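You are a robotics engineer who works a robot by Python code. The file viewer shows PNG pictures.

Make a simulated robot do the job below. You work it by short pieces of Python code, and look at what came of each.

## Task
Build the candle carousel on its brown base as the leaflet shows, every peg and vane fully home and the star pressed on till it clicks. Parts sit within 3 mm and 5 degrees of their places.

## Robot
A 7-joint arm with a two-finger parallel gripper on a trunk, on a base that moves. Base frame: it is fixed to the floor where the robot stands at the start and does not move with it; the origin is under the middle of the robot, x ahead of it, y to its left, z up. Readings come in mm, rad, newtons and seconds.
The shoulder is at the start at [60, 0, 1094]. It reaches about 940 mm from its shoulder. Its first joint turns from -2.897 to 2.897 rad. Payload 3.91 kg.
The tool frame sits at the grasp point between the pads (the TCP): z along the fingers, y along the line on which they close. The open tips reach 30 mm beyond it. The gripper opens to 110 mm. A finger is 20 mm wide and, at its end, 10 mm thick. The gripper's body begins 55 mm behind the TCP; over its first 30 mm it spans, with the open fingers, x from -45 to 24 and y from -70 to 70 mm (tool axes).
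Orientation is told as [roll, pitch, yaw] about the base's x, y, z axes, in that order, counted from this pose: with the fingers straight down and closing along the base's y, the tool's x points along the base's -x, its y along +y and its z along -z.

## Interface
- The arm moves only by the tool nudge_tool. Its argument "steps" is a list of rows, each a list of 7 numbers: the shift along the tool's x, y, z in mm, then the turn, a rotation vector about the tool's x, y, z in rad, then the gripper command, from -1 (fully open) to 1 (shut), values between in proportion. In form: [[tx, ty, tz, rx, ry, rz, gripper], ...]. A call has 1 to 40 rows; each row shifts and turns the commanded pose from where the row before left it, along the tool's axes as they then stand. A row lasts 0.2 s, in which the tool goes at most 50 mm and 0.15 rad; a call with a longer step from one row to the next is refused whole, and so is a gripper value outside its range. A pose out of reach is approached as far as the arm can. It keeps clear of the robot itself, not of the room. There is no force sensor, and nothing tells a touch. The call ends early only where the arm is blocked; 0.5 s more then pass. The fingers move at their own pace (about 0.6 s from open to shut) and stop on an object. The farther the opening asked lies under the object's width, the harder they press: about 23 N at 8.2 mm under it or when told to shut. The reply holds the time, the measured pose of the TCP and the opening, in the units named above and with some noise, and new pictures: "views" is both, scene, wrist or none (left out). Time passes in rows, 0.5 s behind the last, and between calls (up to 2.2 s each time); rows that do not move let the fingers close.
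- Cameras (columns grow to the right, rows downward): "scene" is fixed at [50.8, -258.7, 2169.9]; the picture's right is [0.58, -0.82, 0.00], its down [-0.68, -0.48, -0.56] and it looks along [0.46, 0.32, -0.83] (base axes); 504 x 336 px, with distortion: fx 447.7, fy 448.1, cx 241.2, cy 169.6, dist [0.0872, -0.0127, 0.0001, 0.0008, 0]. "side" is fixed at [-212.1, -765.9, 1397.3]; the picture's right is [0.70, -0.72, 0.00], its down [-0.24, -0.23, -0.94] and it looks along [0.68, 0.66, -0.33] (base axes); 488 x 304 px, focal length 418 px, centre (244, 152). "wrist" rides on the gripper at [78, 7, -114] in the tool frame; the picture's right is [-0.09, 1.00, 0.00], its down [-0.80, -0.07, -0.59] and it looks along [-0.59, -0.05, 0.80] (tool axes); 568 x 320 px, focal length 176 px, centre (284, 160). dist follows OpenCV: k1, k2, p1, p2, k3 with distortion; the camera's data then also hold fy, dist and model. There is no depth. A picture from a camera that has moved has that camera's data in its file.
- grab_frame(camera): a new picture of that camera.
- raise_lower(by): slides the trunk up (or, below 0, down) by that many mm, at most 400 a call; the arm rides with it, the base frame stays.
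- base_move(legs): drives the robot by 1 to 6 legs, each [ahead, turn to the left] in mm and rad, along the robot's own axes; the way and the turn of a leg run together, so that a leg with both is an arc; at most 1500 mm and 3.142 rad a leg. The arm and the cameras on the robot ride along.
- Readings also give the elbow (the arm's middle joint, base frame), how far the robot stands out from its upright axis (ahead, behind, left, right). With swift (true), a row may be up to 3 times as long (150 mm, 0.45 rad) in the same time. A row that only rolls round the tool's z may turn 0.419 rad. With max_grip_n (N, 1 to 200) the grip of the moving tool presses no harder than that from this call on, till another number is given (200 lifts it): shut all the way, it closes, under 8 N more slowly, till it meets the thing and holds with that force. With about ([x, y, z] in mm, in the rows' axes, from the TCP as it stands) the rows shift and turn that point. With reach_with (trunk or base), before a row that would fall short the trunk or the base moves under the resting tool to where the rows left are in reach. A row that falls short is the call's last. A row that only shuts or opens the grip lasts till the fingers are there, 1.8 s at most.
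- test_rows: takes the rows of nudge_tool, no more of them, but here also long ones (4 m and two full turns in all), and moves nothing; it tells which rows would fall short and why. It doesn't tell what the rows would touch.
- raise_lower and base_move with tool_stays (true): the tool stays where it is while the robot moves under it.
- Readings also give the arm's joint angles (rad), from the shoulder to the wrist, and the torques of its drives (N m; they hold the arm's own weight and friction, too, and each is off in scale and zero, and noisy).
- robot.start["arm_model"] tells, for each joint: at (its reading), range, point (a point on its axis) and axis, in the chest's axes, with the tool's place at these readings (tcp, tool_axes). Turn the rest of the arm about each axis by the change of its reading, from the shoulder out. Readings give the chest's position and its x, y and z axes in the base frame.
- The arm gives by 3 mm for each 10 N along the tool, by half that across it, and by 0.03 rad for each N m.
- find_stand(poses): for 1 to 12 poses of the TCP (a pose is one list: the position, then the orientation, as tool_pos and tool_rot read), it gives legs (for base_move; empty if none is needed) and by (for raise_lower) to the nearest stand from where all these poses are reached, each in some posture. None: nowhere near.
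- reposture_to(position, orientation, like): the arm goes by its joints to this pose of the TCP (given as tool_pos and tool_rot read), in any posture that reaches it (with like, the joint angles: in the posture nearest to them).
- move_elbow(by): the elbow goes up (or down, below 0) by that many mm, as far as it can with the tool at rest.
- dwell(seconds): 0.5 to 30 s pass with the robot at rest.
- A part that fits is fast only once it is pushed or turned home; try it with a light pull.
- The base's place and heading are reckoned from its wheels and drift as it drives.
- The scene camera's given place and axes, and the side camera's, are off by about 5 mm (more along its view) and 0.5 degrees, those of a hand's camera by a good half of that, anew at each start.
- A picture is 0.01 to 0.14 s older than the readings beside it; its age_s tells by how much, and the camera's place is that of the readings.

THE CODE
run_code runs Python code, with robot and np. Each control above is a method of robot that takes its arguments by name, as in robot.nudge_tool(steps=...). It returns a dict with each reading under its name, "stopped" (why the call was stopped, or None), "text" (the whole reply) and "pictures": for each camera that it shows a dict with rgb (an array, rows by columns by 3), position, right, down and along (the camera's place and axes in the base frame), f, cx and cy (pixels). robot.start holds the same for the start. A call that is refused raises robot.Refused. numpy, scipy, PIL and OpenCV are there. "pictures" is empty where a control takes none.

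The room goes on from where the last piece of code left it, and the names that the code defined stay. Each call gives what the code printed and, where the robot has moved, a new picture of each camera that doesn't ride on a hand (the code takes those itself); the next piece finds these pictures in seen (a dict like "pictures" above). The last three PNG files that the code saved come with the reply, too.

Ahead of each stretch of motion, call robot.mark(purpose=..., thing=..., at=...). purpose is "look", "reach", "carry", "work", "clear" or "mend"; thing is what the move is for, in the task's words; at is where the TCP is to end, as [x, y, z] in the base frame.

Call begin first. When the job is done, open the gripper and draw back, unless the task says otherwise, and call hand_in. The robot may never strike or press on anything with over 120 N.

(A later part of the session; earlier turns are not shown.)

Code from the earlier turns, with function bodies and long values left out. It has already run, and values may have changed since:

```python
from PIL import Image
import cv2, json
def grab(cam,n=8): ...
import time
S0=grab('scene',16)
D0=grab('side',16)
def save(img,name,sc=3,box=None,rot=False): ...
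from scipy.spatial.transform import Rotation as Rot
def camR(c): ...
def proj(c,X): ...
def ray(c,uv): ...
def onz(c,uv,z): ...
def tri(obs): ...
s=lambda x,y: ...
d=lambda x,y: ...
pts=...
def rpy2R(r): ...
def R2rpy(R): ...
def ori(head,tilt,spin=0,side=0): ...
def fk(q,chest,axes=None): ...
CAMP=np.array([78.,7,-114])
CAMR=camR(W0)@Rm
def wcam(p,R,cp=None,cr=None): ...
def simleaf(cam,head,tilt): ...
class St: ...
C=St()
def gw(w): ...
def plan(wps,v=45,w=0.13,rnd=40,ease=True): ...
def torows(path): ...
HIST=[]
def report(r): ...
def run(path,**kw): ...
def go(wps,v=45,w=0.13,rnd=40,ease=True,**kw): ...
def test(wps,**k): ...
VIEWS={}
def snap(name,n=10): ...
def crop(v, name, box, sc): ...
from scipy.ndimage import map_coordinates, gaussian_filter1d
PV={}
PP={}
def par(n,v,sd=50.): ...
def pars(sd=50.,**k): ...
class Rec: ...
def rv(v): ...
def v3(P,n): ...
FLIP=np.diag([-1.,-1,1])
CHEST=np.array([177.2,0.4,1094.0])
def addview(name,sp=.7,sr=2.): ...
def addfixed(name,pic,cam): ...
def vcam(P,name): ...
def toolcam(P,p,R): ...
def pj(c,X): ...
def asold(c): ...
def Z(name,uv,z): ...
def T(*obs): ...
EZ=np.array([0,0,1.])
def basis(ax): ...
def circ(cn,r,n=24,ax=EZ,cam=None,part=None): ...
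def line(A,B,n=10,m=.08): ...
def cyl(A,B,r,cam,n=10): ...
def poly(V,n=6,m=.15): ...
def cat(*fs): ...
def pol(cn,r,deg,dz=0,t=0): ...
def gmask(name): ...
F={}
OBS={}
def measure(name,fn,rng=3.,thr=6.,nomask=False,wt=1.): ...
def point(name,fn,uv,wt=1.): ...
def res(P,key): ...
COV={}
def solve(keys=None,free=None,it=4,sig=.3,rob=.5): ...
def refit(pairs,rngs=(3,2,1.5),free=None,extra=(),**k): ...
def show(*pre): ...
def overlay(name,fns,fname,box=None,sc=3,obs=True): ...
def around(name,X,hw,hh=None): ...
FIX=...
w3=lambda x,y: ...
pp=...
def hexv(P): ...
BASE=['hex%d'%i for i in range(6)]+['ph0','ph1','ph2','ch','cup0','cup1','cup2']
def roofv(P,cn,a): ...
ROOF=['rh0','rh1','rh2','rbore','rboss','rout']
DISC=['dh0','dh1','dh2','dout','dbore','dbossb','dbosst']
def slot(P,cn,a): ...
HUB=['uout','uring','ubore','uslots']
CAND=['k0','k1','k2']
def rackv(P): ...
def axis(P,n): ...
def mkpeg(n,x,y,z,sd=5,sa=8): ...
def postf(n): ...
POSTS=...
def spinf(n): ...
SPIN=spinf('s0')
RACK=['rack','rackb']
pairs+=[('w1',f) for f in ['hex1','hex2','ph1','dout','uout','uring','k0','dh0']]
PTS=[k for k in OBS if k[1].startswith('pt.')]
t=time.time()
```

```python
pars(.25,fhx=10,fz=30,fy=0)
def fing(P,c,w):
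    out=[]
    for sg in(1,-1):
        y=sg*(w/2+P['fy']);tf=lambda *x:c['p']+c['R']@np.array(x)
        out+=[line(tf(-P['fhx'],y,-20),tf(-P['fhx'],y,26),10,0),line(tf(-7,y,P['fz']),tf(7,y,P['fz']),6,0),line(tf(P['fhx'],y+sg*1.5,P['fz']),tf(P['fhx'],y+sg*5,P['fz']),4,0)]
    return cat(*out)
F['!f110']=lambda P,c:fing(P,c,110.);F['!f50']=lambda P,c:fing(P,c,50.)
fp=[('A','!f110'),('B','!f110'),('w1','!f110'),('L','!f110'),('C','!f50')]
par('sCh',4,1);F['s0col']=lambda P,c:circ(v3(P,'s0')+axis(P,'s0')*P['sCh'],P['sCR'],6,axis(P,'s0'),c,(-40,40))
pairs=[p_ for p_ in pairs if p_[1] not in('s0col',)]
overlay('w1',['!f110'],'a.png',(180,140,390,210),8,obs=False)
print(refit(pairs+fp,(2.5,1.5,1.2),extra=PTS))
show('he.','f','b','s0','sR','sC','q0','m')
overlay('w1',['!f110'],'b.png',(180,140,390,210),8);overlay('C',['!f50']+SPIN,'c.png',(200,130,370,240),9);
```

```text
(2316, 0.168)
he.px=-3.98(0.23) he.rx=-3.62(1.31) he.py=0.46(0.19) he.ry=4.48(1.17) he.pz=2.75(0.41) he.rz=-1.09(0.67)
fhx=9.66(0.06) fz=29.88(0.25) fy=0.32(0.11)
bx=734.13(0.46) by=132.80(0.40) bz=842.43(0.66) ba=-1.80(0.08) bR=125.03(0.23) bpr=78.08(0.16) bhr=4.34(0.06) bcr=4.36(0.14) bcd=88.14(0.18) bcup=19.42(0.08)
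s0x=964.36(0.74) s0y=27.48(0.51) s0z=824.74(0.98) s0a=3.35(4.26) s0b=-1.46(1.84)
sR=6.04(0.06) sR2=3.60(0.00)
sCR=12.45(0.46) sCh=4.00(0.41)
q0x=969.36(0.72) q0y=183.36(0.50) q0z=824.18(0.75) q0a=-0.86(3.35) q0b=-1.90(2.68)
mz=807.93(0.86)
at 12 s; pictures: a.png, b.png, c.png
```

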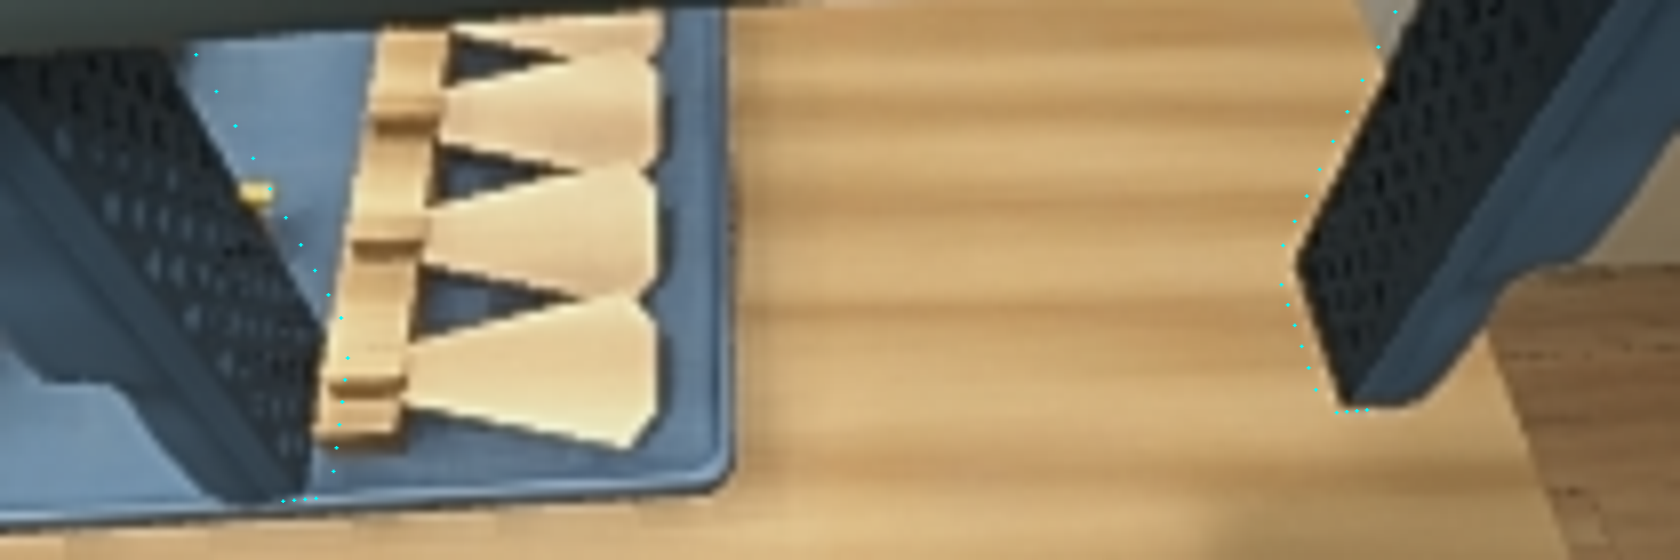

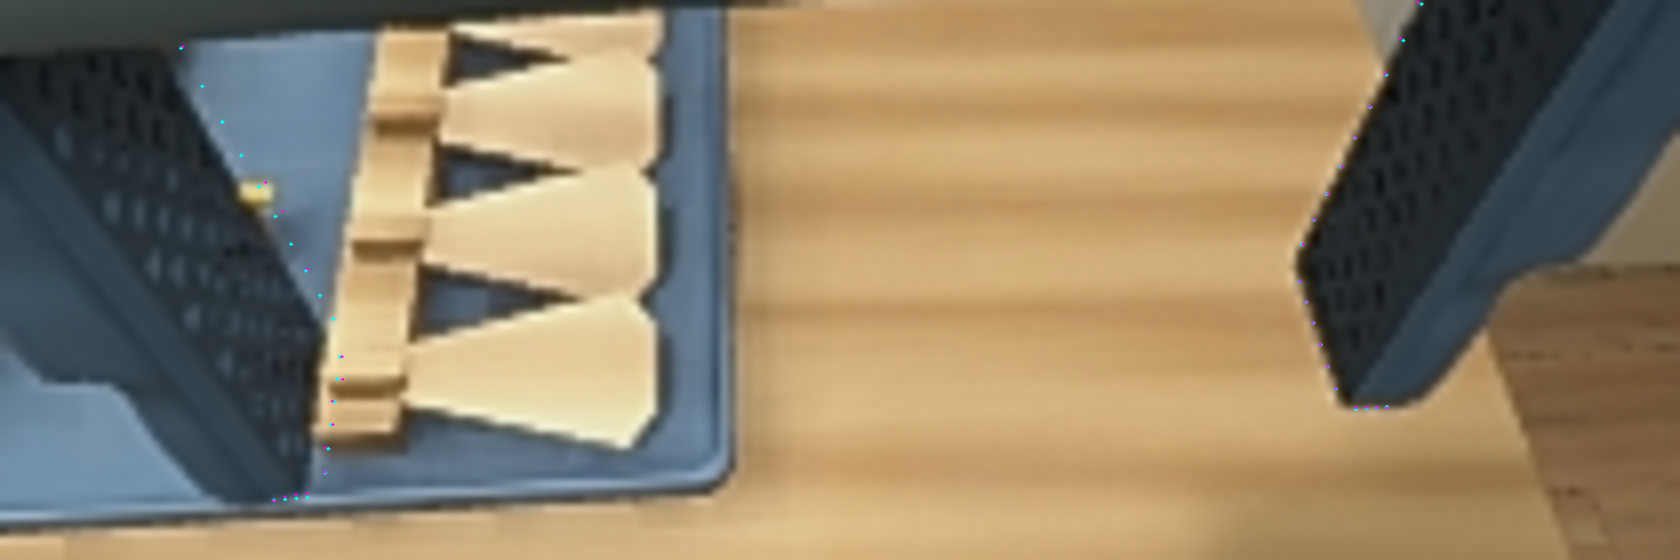

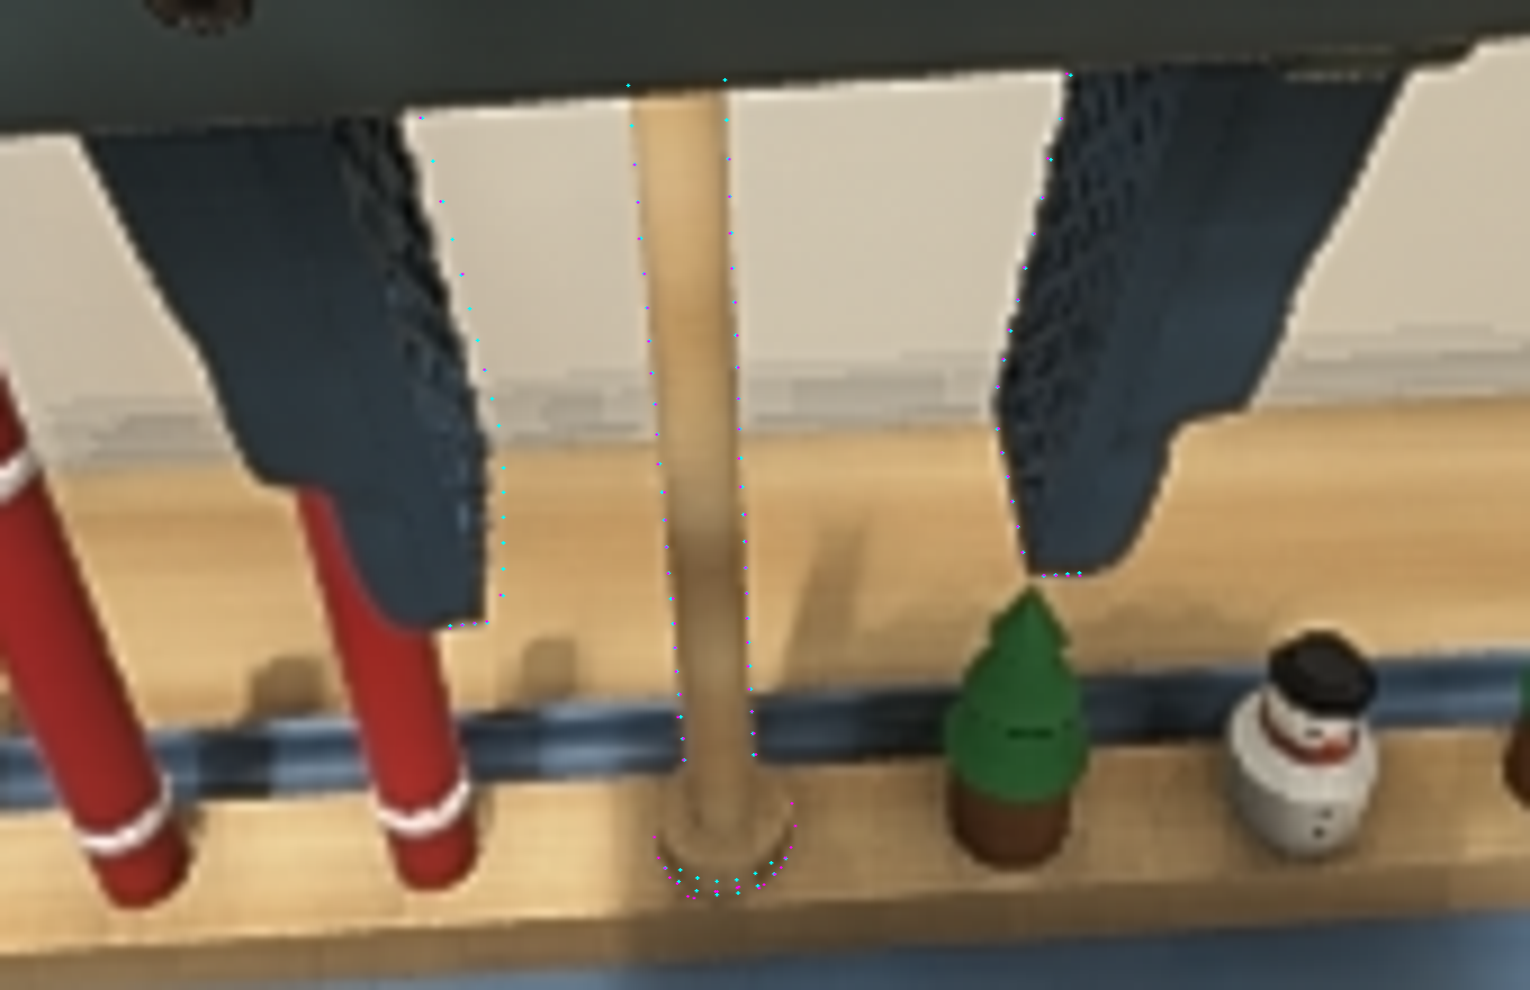

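```python
par('fy',1.2,2);par('fhx',10,.6);par('fz',30,.5);PV['he.py']-=.7
for k in fp: measure(*k,4,nomask=True)
print(solve(pairs+fp+PTS,rob=2))
print(refit(pairs+fp,(2.5,1.5,1.2),extra=PTS))
show('he.','f','b','s0','sR','sC','q0','m','A.','B.','C.')
overlay('w1',['!f110'],'b.png',(180,140,390,210),8);overlay('C',['!f50']+SPIN,'c.png',(200,130,370,240),9);
```

```text
(2360, 0.179)
(2359, 0.165)
he.px=-4.17(0.21) he.rx=-3.55(1.26) he.py=-0.23(0.17) he.ry=5.74(1.06) he.pz=2.63(0.53) he.rz=-2.01(0.51)
fhx=9.66(0.05) fz=29.56(0.47) fy=1.11(0.09)
bx=734.35(0.44) by=132.02(0.39) bz=842.54(0.72) ba=-1.86(0.08) bR=125.02(0.23) bpr=78.08(0.16) bhr=4.34(0.06) bcr=4.36(0.14) bcd=88.14(0.18) bcup=19.42(0.08)
s0x=964.44(0.73) s0y=26.45(0.50) s0z=824.89(1.02) s0a=3.33(4.26) s0b=-1.40(1.82)
sR=6.04(0.06) sR2=3.60(0.00)
sCR=12.44(0.46) sCh=4.00(0.41)
q0x=969.63(0.71) q0y=182.32(0.49) q0z=824.31(0.80) q0a=-0.93(3.35) q0b=-1.89(2.67)
mz=808.06(0.91)
A.px=-0.16(0.42) A.rx=-1.12(1.03) A.py=0.46(0.39) A.ry=-1.12(1.28) A.pz=0.70(0.41) A.rz=0.71(1.02)
B.px=-0.46(0.44) B.rx=0.39(0.98) B.py=-0.43(0.47) B.ry=1.64(1.33) B.pz=-0.49(0.42) B.rz=-0.43(1.03)
C.px=-0.30(0.46) C.rx=1.44(1.13) C.py=-0.17(0.45) C.ry=0.78(1.54) C.pz=0.16(0.45) C.rz=-0.25(1.14)
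at 12 s; pictures: b.png, c.png
```

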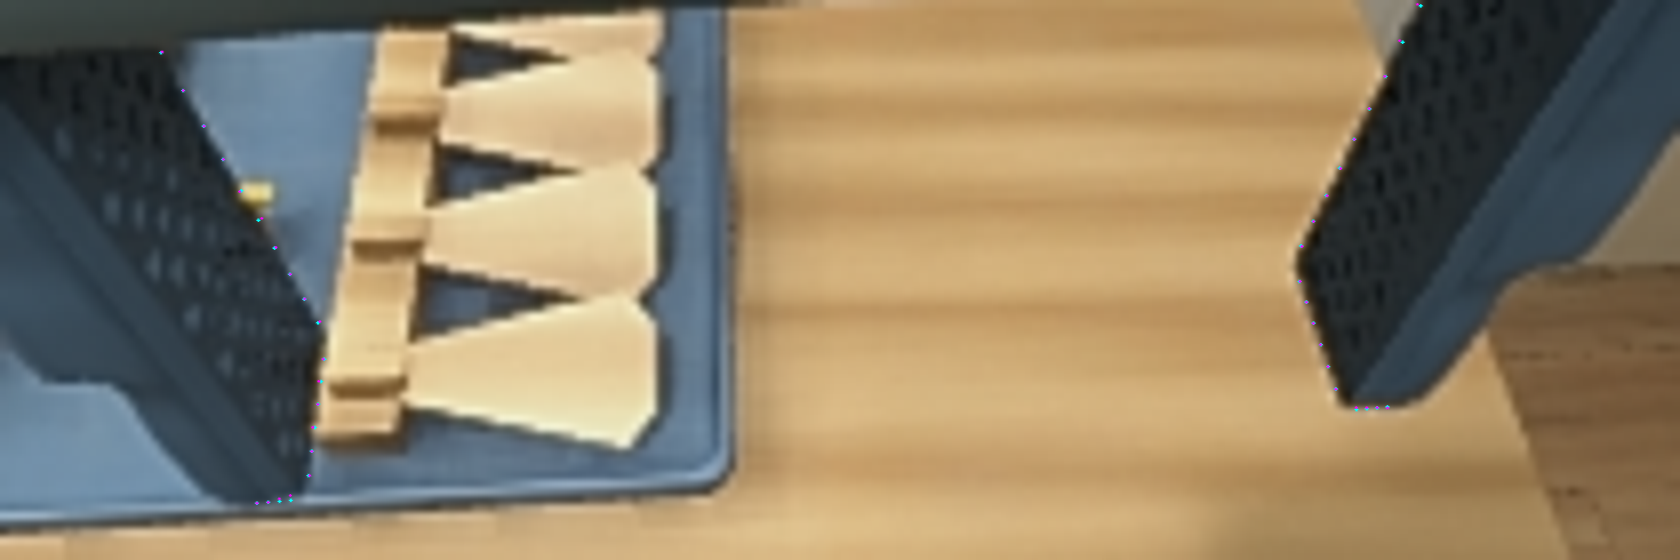

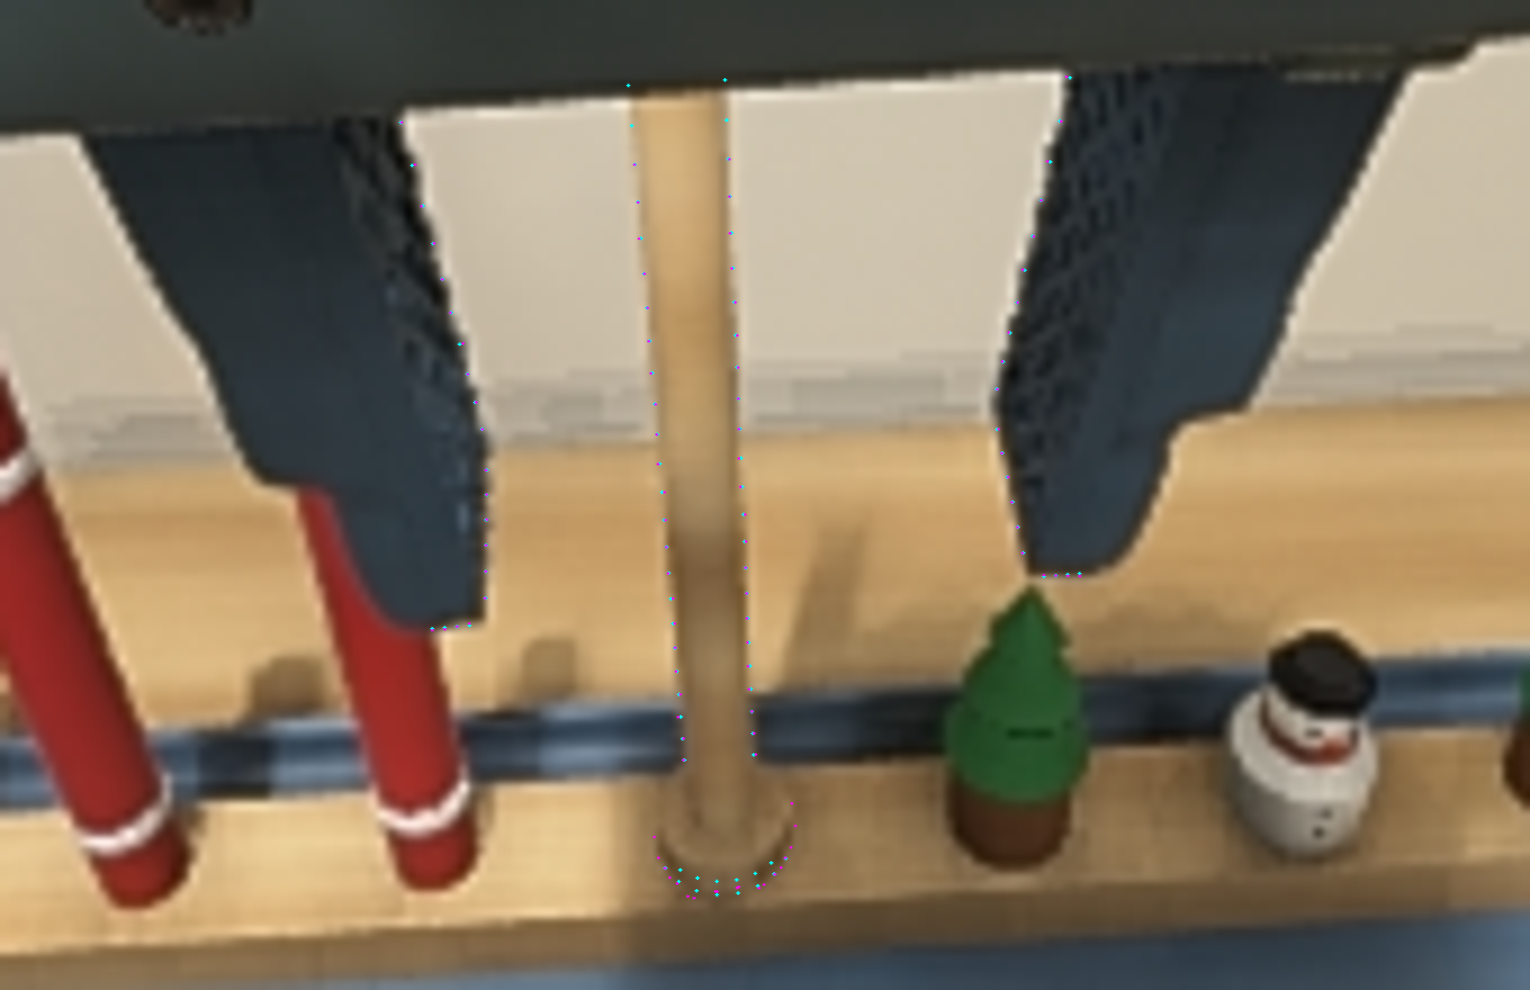

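```python
print(T(('S0',s(855,165)),('D0',d(973,56))))
def grip(w=0,n=1,**kw): return run([(C.p.copy(),C.R.copy(),gw(w))]*n,**kw)
robot.mark(purpose='reach',thing='spindle (wooden axle) in the rack',at=[964.7,26.2,974])
path=plan([((964.7,26.2,974),ori(0,18),32)],v=25)
path+=[(path[-1][0],path[-1][1],gw(32)),(path[-1][0],path[-1][1],1.0)]
r=run(path)
v=snap('D');addview('D');crop(v,'a.png',(130,120,440,320),5)
```

```text
(array([ 966.48,   28.09, 1021.17]), [array([ 0.1, -0. ]), array([-0.1,  0. ])])
t 13.5 cmd [964.7  26.2 974. ] meas-cmd [ 0.6 -1.3  1.4] fk-cmd [1.08 1.   0.93] drot(mrad) [-1.  1.  4.] w 11.1 stop None
   q [-0.087, 0.958, -0.098, 1.047, 0.094, 0.827, -0.014] tau [-0.32, -26.19, -1.32, -7.45, 0.11, -0.4, 0.05] chest [177.2, 0.4, 1093.9]
at 14 s; pictures: scene, side, a.png
```

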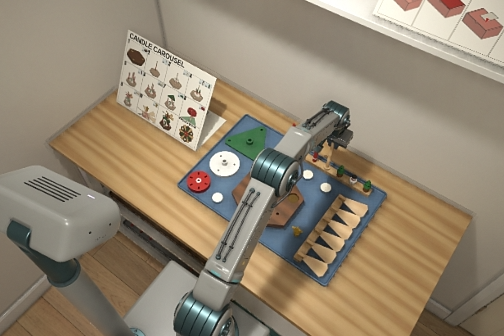

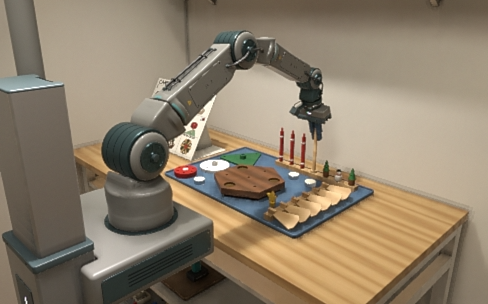

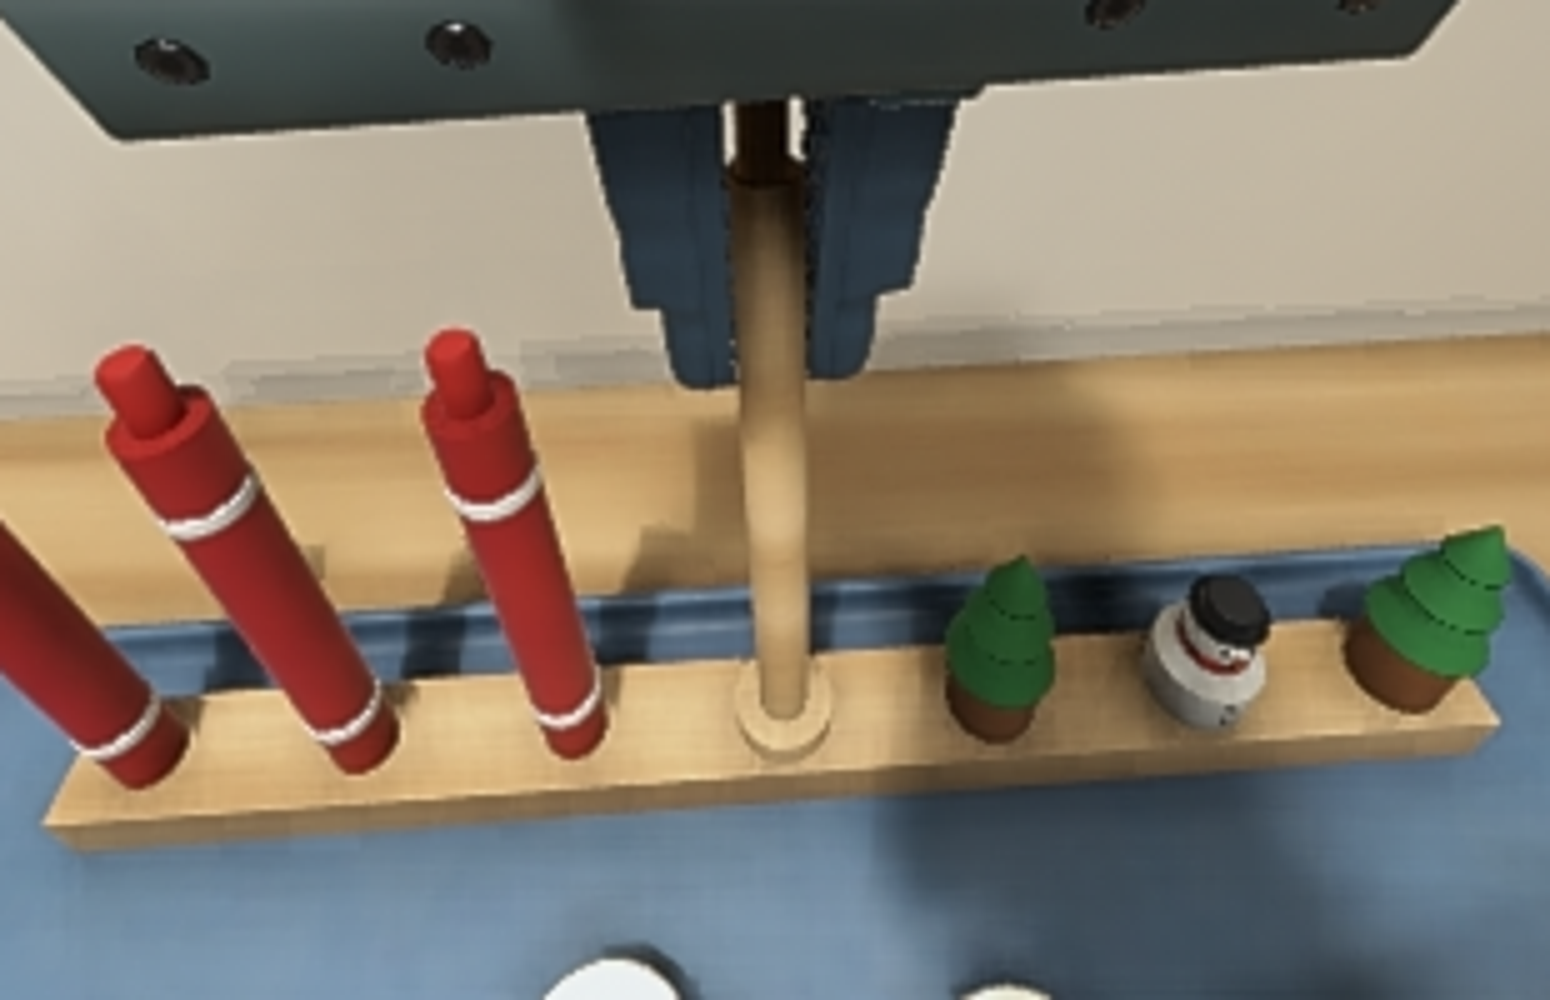

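```python
par('sCh',6,1);par('sCR',12,1);PP['gW']=(30,5)
F['s0col']=lambda P,c:circ(v3(P,'s0')+axis(P,'s0')*P['sCh'],P['sCR'],14,axis(P,'s0'),c,(-130,130))
F['s0colb']=lambda P,c:circ(v3(P,'s0'),P['sCR'],8,axis(P,'s0'),c,(-50,50))
F['s0']=lambda P,c:cyl(v3(P,'s0')+axis(P,'s0')*25,v3(P,'s0')+axis(P,'s0')*105,P['sR'],c,20)
F['rackf']=lambda P,c:line(rackv(P)[2],rackv(P)[3],30)
pD=[('D',f) for f in RACK+POSTS+['rackf','k1','k2']]
print(refit(pD,(3,2),free=lambda n:n.startswith('D.') or n=='gW'))
pairs=[p_ for p_ in pairs if p_[1]!='s0colb']+pD+[('D',f) for f in SPIN]+[('C','rackf')]
print(refit(pairs+fp,(1.5,1.2),extra=PTS))
show('he.','f','b','s0','sR','sC','q','g','m','C.','D.')
overlay('D',RACK+POSTS+SPIN+['rackf'],'a.png',(130,170,440,300),5.5);overlay('D',SPIN,'b.png',around('D',v3(PV,'s0'),25),16);
```

```text
(243, 0.284)
(2648, 0.169)
he.px=-4.16(0.20) he.rx=-3.57(1.22) he.py=-0.24(0.17) he.ry=5.65(1.03) he.pz=2.54(0.52) he.rz=-1.93(0.51)
fhx=9.67(0.05) fz=29.49(0.47) fy=1.12(0.09)
bx=734.59(0.41) by=132.14(0.36) bz=842.48(0.70) ba=-1.83(0.07) bR=125.11(0.21) bpr=78.15(0.15) bhr=4.34(0.06) bcr=4.36(0.14) bcd=88.21(0.17) bcup=19.43(0.08)
s0x=964.82(0.67) s0y=26.56(0.42) s0z=824.26(1.15) s0a=5.03(5.30) s0b=0.85(1.78)
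sR=5.92(0.04) sR2=3.60(0.00)
sCR=11.99(0.13) sCh=7.40(0.48)
qR=7.66(0.03) qL=119.34(0.40) qpr=4.29(0.04) qpl=13.38(0.12) q0x=969.92(0.61) q0y=182.50(0.44) q0z=824.37(0.76) q0a=-0.63(2.54) q0b=-0.38(2.41) q1x=968.14(0.60) q1y=130.54(0.41) q1z=824.32(0.75) q1a=-0.44(2.68) q1b=-1.47(2.00) q2x=966.46(0.66) q2y=78.45(0.42) q2z=824.25(0.92) q2a=-2.82(3.47) q2b=-1.89(2.06)
gx=950.81(0.59) gy=27.18(0.49) gz=823.46(0.78) ga=-1.87(0.07) gL=175.29(0.42) gW=23.76(0.16)
mz=807.51(0.81)
C.px=0.01(0.38) C.rx=0.75(1.01) C.py=0.12(0.38) C.ry=0.51(1.36) C.pz=0.29(0.38) C.rz=-0.17(1.02)
D.px=-0.83(0.42) D.rx=0.07(1.16) D.py=-0.58(0.39) D.ry=0.58(1.38) D.pz=-0.16(0.38) D.rz=-0.46(1.10)
at 14 s; pictures: a.png, b.png
```

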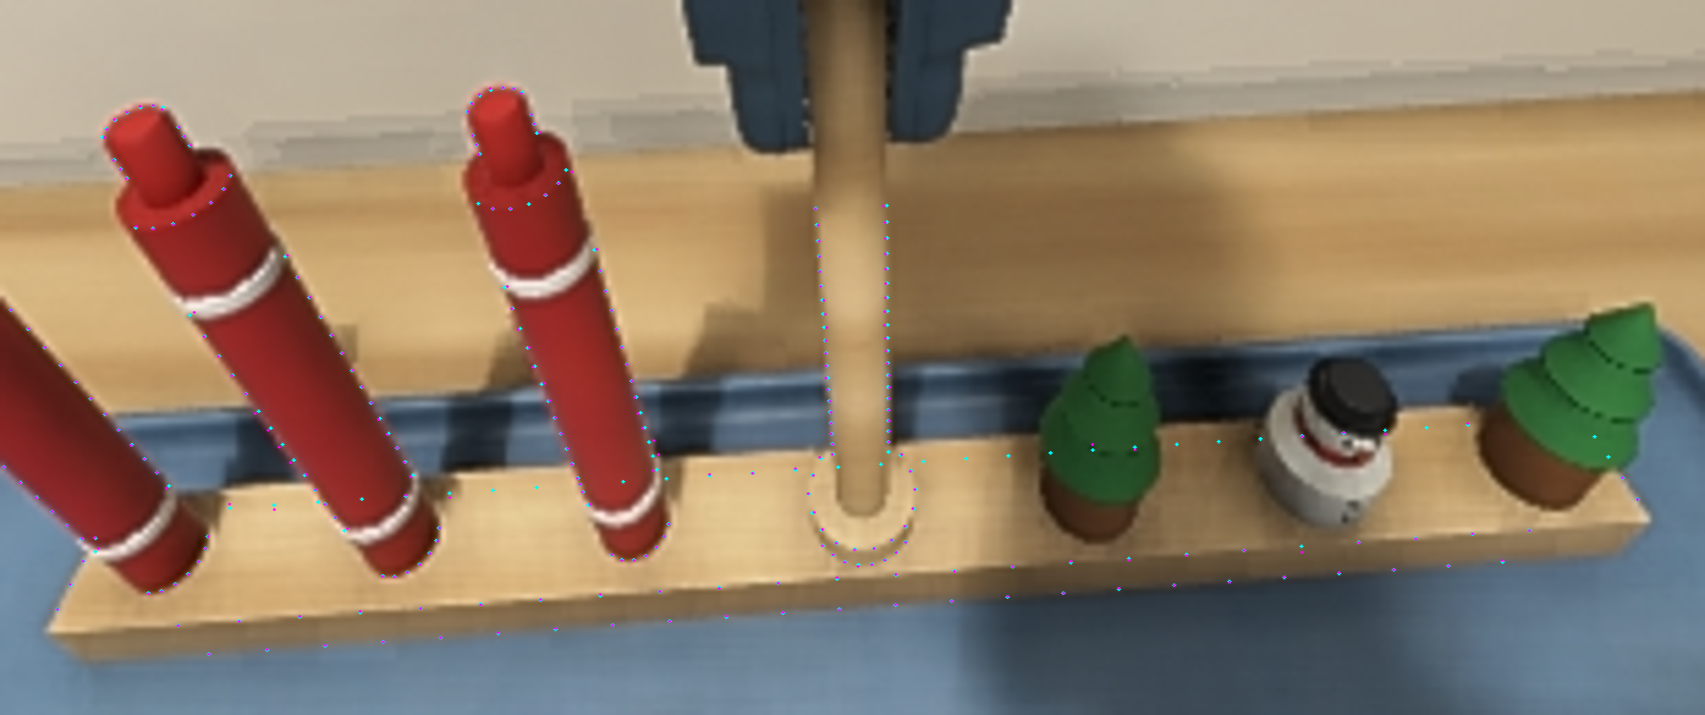

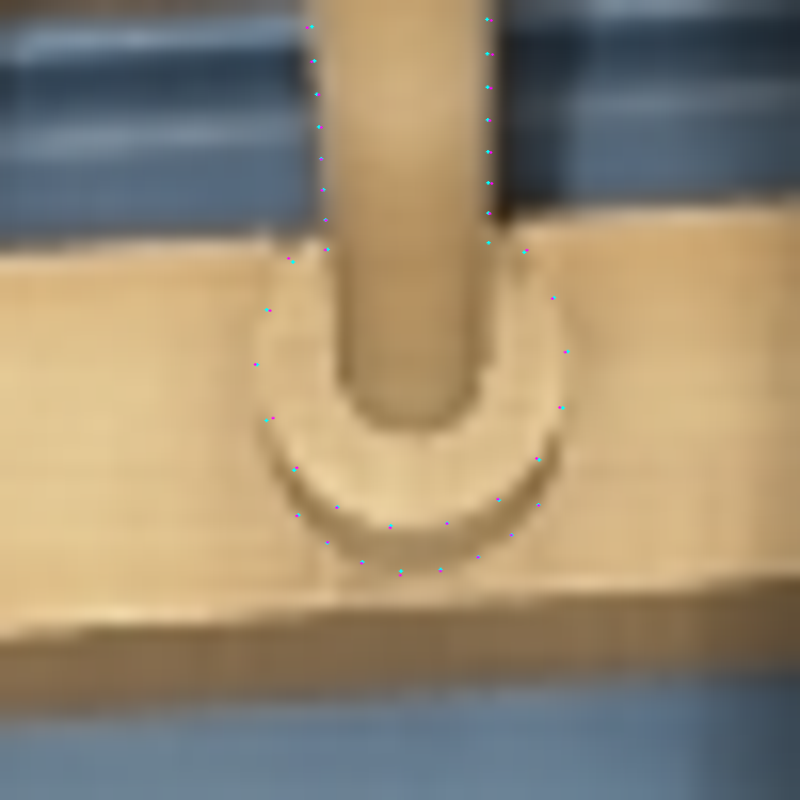

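```python
par('gW',28.5,2)
print(refit(pairs+fp,(1.5,1.2),extra=PTS))
def tpose(name):
    c=vcam(PV,name);return c['p'],c['R']
def actual(name):
    p,R=tpose(name);v=VIEWS[name]
    print(name,'actual-cmd',p-v['cp'],'rot mrad',(Rot.from_matrix(R@v['cR'].T).as_rotvec()*1e3).round(1))
for n in 'ABCD': actual(n)
HELD={}
def hold(h,view,foot,ax=EZ,sd=(1,1,.2),L=None,sa=8):
    """part held since `view`: foot point and axis in the world at that time"""
    p,R=tpose(view);HELD[h]=dict(Rg=R.copy(),d0=np.array(foot)-p,ax=np.array(ax,float),L=L)
    for a,s_ in zip('xyz',sd): par(h+a,0,s_)
    par(h+'a',0,sa);par(h+'b',0,sa);par(h+'c',0,sa)
def hpose(P,h,c):
    H=HELD[h];Q=c['R']@H['Rg'].T;dl=v3(P,h)
    w=np.array([-P[h+'b'],P[h+'a'],P[h+'c']])*1e-3
    if H['L']: w=w+np.array([dl[1],-dl[0],0])/H['L']
    Qp=Q@rv(w)
    return c['p']+Q@(H['d0']+dl),Qp@H['ax'],Qp
hold('hs','D',v3(PV,'s0'),axis(PV,'s0'),L=145,sa=2)
def f_(P,c):
    o,a,_=hpose(P,'hs',c);return cat(cyl(o+a*25,o+a*105,P['sR'],c,16),circ(o+a*P['sCh'],P['sCR'],18,a,c,(-130,130)),circ(o,P['sCR'],10,a,c,(-50,50)))
F['hs']=f_
print(HELD['hs'],v3(PV,'s0'),v3(PV,'b'))
tgt=C.p+(v3(PV,'b')+EZ*20-v3(PV,'s0'));print(tgt)
robot.mark(purpose='carry',thing='spindle to the centre hole of the brown base',at=list(tgt-EZ*20))
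p0=C.p.copy()
r=go([(p0+EZ*24,),(p0+np.array([-15,6,58]),),(tgt+EZ*22,),(tgt,)],v=[12,25,45,14],rnd=[4,25,16,0])
v=snap('E');addview('E');crop(v,'a.png',(130,120,440,320),5)
addfixed('D1',grab('side',6),'side');overlay('D1',[v3(PV,'b')],'b.png',around('D1',v3(PV,'b')+EZ*20,30),14);
```

```text
(2656, 0.167)
A actual-cmd [-0.6   0.44  0.86] rot mrad [-0.9  4.2  1.7]
B actual-cmd [ 0.1  -0.94  0.11] rot mrad [ 3.4 -0.6  2.6]
C actual-cmd [0.18 0.68 1.17] rot mrad [1.1 3.  4.1]
D actual-cmd [0.19 0.42 0.91] rot mrad [1.1 0.9 3.7]
{'Rg': array([[-0.95, -0.  ,  0.31],
       [-0.  ,  1.  ,  0.  ],
       [-0.31,  0.  , -0.95]]), 'd0': array([  -0.09,   -0.07, -150.59]), 'ax': array([0.01, 0.  , 1.  ]), 'L': 145} [964.8   26.54 824.32] [734.58 132.13 842.49]
[ 734.48  131.79 1012.17]
t 16.2 cmd [ 734.48  131.79 1012.17] meas-cmd [ 0.02 -0.39  0.63] fk-cmd [-0.58  0.63  0.55] drot(mrad) [-1.  2.  4.] w 11.1 stop None
   q [-0.445, 0.4, -0.182, 1.967, -0.033, 0.483, 0.311] tau [0.17, -16.93, -1.3, -6.92, 0.12, -0.5, 0.01] chest [177.0, 0.4, 1093.9]
at 16 s; pictures: scene, side, a.png, b.png
```

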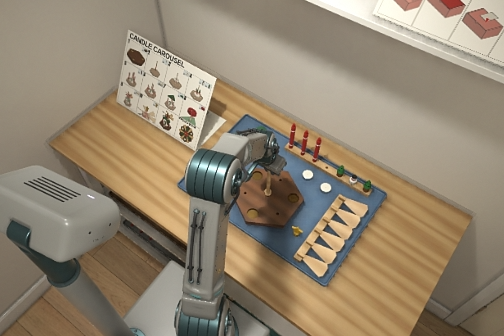

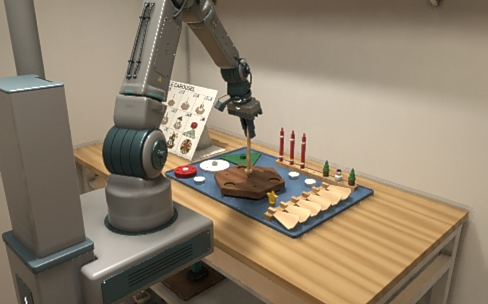

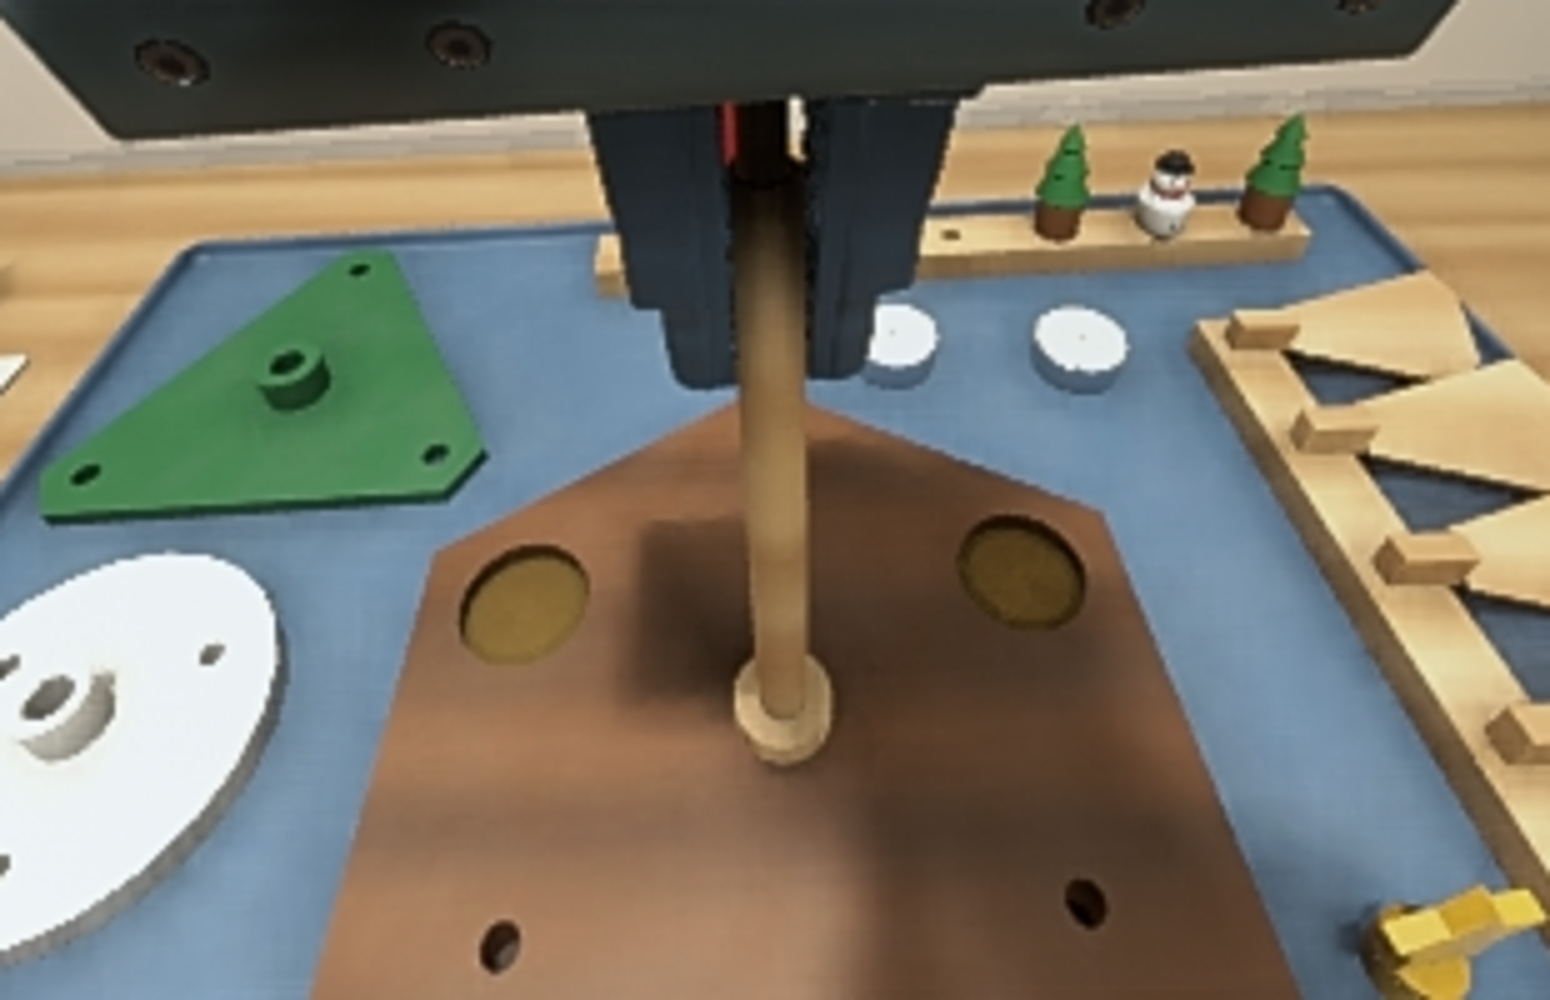

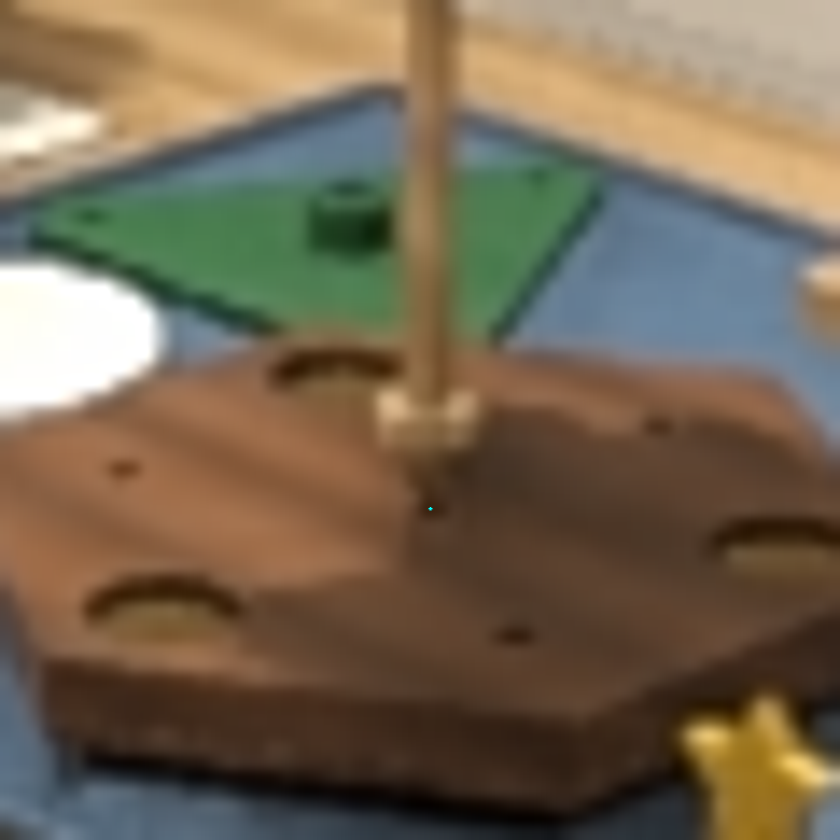

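```python
def locate(name,fns,rngs=(3,2,1.3),also=()):
    pr=[(name,f) for f in fns]
    out=refit(pr,rngs,free=lambda n:n.startswith(name+'.') or any(n.startswith(a) and len(n)==len(a)+1 for a in also))
    actual(name);return pr,out
fE=['hex0','hex1','hex4','hex5','ph1','ph2','cup0','cup2','k2','rack']+ROOF+DISC
pE,o=locate('E',fE);print(o)
pairs+=pE
print(refit(pairs+fp,(1.2,),extra=PTS));actual('E');actual('D')
hold('hs','D',v3(PV,'s0'),axis(PV,'s0'),L=145,sa=2)
print(refit([('E','hs')],(2,1.3),free=lambda n:n.startswith('hs')));show('hs','he','b')
o,a,_=hpose(PV,'hs',vcam(PV,'E'));print('foot',o,'axis',a*1e3,'tip-hole',o-a*14-v3(PV,'b'))
overlay('E',['hs']+fE,'a.png',(130,170,440,320),5.5);overlay('E',['hs'],'b.png',around('E',o,25),16);
```

```text
E actual-cmd [-0.84  0.42  1.02] rot mrad [-0.   3.4  4.6]
(341, 0.17)
(2997, 0.163)
E actual-cmd [-0.63  0.5   0.98] rot mrad [-0.1  4.2  4.2]
D actual-cmd [0.23 0.44 0.92] rot mrad [0.5 0.9 3.7]
(59, 0.134)
hsx=0.09(0.13) hsy=0.23(0.10) hsz=0.04(0.20) hsa=-0.02(1.98) hsb=0.09(1.01) hsc=0.00(2.00)
he.px=-4.12(0.19) he.rx=-3.27(1.08) he.py=-0.21(0.16) he.ry=5.83(0.99) he.pz=2.55(0.52) he.rz=-1.90(0.50)
bx=734.68(0.38) by=132.16(0.33) bz=842.47(0.67) ba=-1.84(0.07) bR=125.06(0.21) bpr=78.12(0.14) bhr=4.43(0.05) bcr=4.36(0.14) bcd=88.16(0.16) bcup=19.45(0.07)
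foot [733.36 132.26 862.64] axis [  7.71   0.85 999.97] tip-hole [-1.42  0.09  6.17]
at 16 s; pictures: a.png, b.png
```

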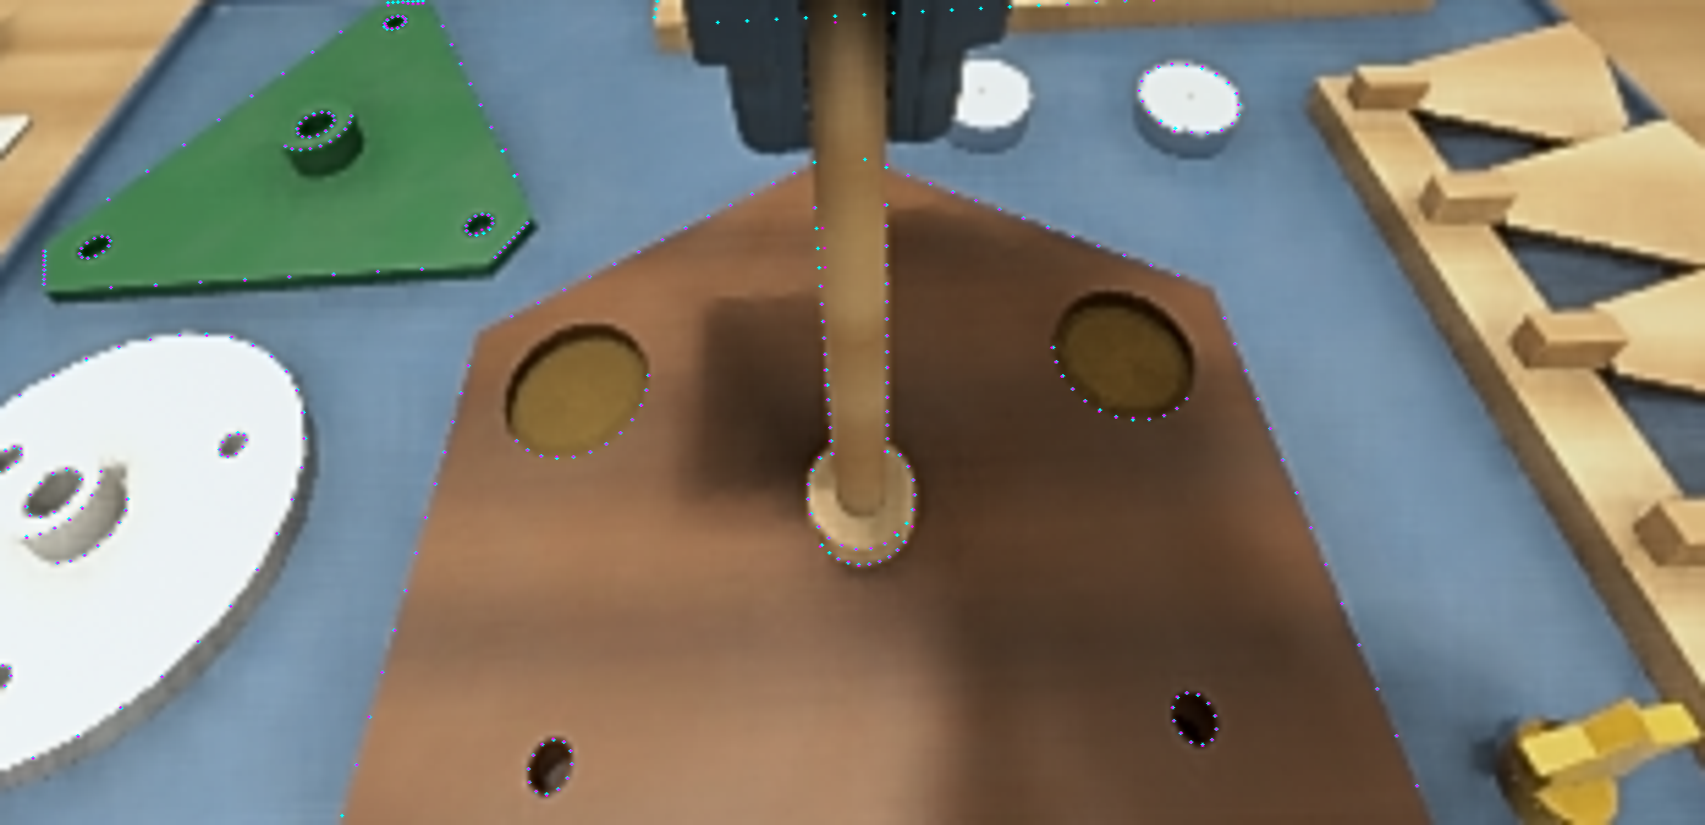

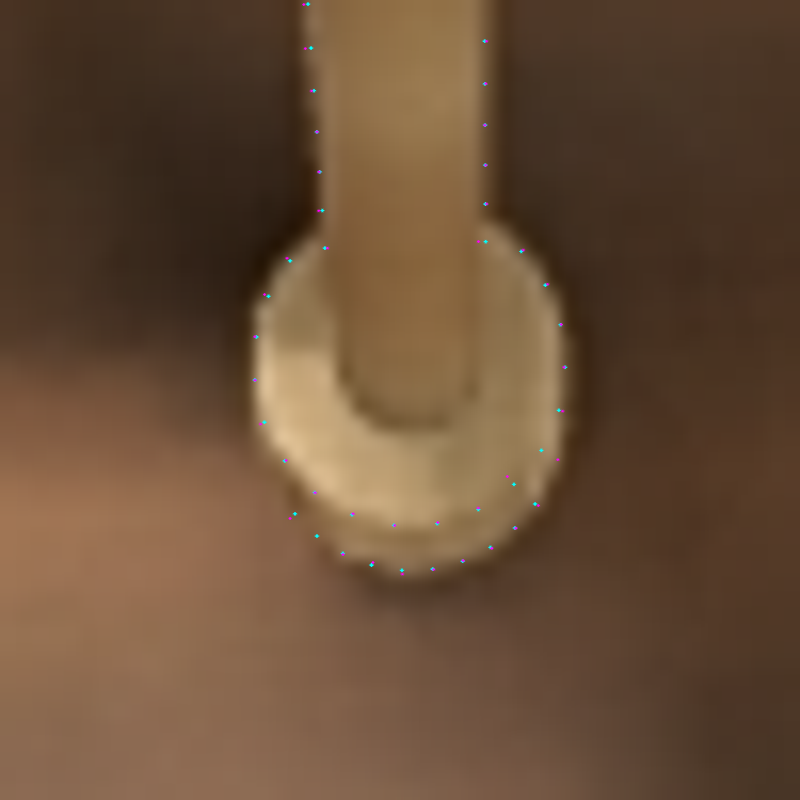

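```python
def turn_about(pt,w):
    """commanded pose after turning by world rotvec w about world point pt"""
    Q=rv(w);return pt+Q@(C.p-pt),Q@C.R
p1,R1=turn_about(o-a*14,np.array([0,-.003,0]))
r=go([(p1+np.array([1.4,-.1,-3.6]),R1)],v=3,ease=False)
snap('F');addview('F');pF,_=locate('F',fE)
print(refit([('E','hs'),('F','hs')],(1.3,),free=lambda n:n.startswith('hs')));show('hs')
o,a,_=hpose(PV,'hs',vcam(PV,'F'));print('foot',o,'axis',a*1e3,'tip-hole',o-a*14-v3(PV,'b'))
```

```text
t 17.1 cmd [ 735.39  131.69 1008.57] meas-cmd [ 1.91  0.11 -1.27] fk-cmd [1.21 1.19 0.7 ] drot(mrad) [-1.  5.  4.] w 11.1 stop None
   q [-0.442, 0.41, -0.18, 1.963, -0.031, 0.475, 0.309] tau [-0.59, -16.78, -1.53, -7.01, 0.01, -0.42, 0.07] chest [177.3, 0.5, 1093.8]
F actual-cmd [0.78 0.75 0.36] rot mrad [0.1 6.3 4.2]
(117, 0.157)
hsx=0.10(0.11) hsy=0.25(0.07) hsz=0.07(0.20) hsa=-0.12(1.96) hsb=0.36(0.76) hsc=0.00(2.00)
foot [735.83 132.47 858.46] axis [  6.62   0.76 999.98] tip-hole [1.06 0.3  1.99]
at 17 s; pictures: scene, side
```

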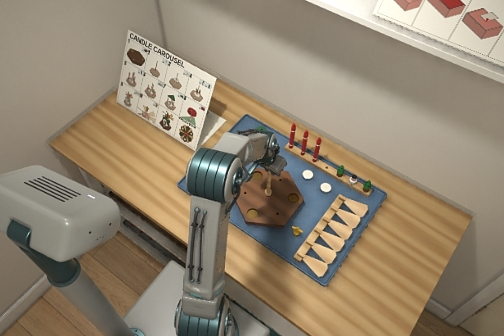

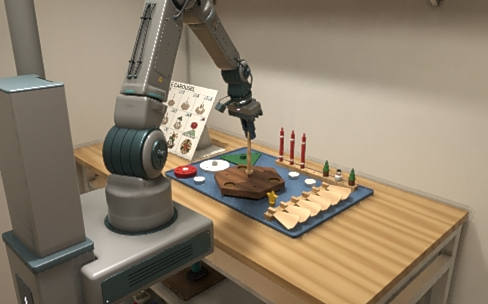

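```python
r=robot.dwell(seconds=1.0);report(r)
snap('G');addview('G');pG,_=locate('G',fE)
o,a,_=hpose(PV,'hs',vcam(PV,'G'));print('foot',o,'axis',a*1e3,'tip-hole',o-a*14-v3(PV,'b'))
for h in HIST[-4:]: print(h['r']['text'][:400])
```

```text
t 18.1 cmd [ 735.39  131.69 1008.57] meas-cmd [ 1.71  0.11 -1.07] fk-cmd [1.11 1.09 0.7 ] drot(mrad) [-1.  5.  4.] w 11.1 stop None
   q [-0.442, 0.41, -0.18, 1.963, -0.031, 0.475, 0.309] tau [-0.25, -17.12, -1.56, -7.07, 0.06, -0.42, 0.06] chest [177.2, 0.4, 1093.8]
G actual-cmd [0.62 0.68 0.49] rot mrad [0.3 6.2 4.5]
foot [735.68 132.42 858.59] axis [  6.54   0.57 999.98] tip-hole [0.91 0.25 2.12]
time: 13.5
tool_pos: [965.3, 24.9, 975.4]
tool_rot: [-0.001, -0.313, 0.004]
gripper_width: 11.1
joint angles: [-0.087, 0.958, -0.098, 1.047, 0.094, 0.827, -0.014]
joint torques: [-0.32, -26.19, -1.32, -7.45, 0.11, -0.4, 0.05]
elbow: [568.7, 22.7, 1277.7]
joints allow a turn about the tool's z of: [3.316, -3.491]
trunk travel left (down, up): [-539.0, 71.0]
robot x, y, heading: [176.8, -0.3, -0.0]

time: 16.2
tool_pos: [734.5, 131.4, 1012.8]
tool_rot: [-0.001, -0.312, 0.004]
gripper_width: 11.1
joint angles: [-0.445, 0.4, -0.182, 1.967, -0.033, 0.483, 0.311]
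joint torques: [0.17, -16.93, -1.3, -6.92, 0.12, -0.5, 0.01]
elbow: [403.0, 69.7, 1428.9]
joints allow a turn about the tool's z of: [3.665, -4.189]
trunk travel left (down, up): [-539.0, 71.0]
robot x, y, heading: [176.8, -0.3, -0.0]
st
time: 17.1
tool_pos: [737.3, 131.8, 1007.3]
tool_rot: [-0.001, -0.312, 0.004]
gripper_width: 11.1
joint angles: [-0.442, 0.41, -0.18, 1.963, -0.031, 0.475, 0.309]
joint torques: [-0.59, -16.78, -1.53, -7.01, 0.01, -0.42, 0.07]
elbow: [410.1, 69.4, 1428.4]
joints allow a turn about the tool's z of: [3.665, -4.189]
trunk travel left (down, up): [-539.0, 71.0]
robot x, y, heading: [176.8, -0.3, -0.0]
time: 18.1
tool_pos: [737.1, 131.8, 1007.5]
tool_rot: [-0.001, -0.312, 0.004]
gripper_width: 11.1
joint angles: [-0.442, 0.41, -0.18, 1.963, -0.031, 0.475, 0.309]
joint torques: [-0.25, -17.12, -1.56, -7.07, 0.06, -0.42, 0.06]
elbow: [410.1, 69.4, 1428.4]
trunk travel left (down, up): [-539.0, 71.0]
robot x, y, heading: [176.8, -0.3, -0.0]
stands out: [584.0, 250.0, 258.0, 258.0]
chest position: [
at 18 s; pictures: scene, side
```

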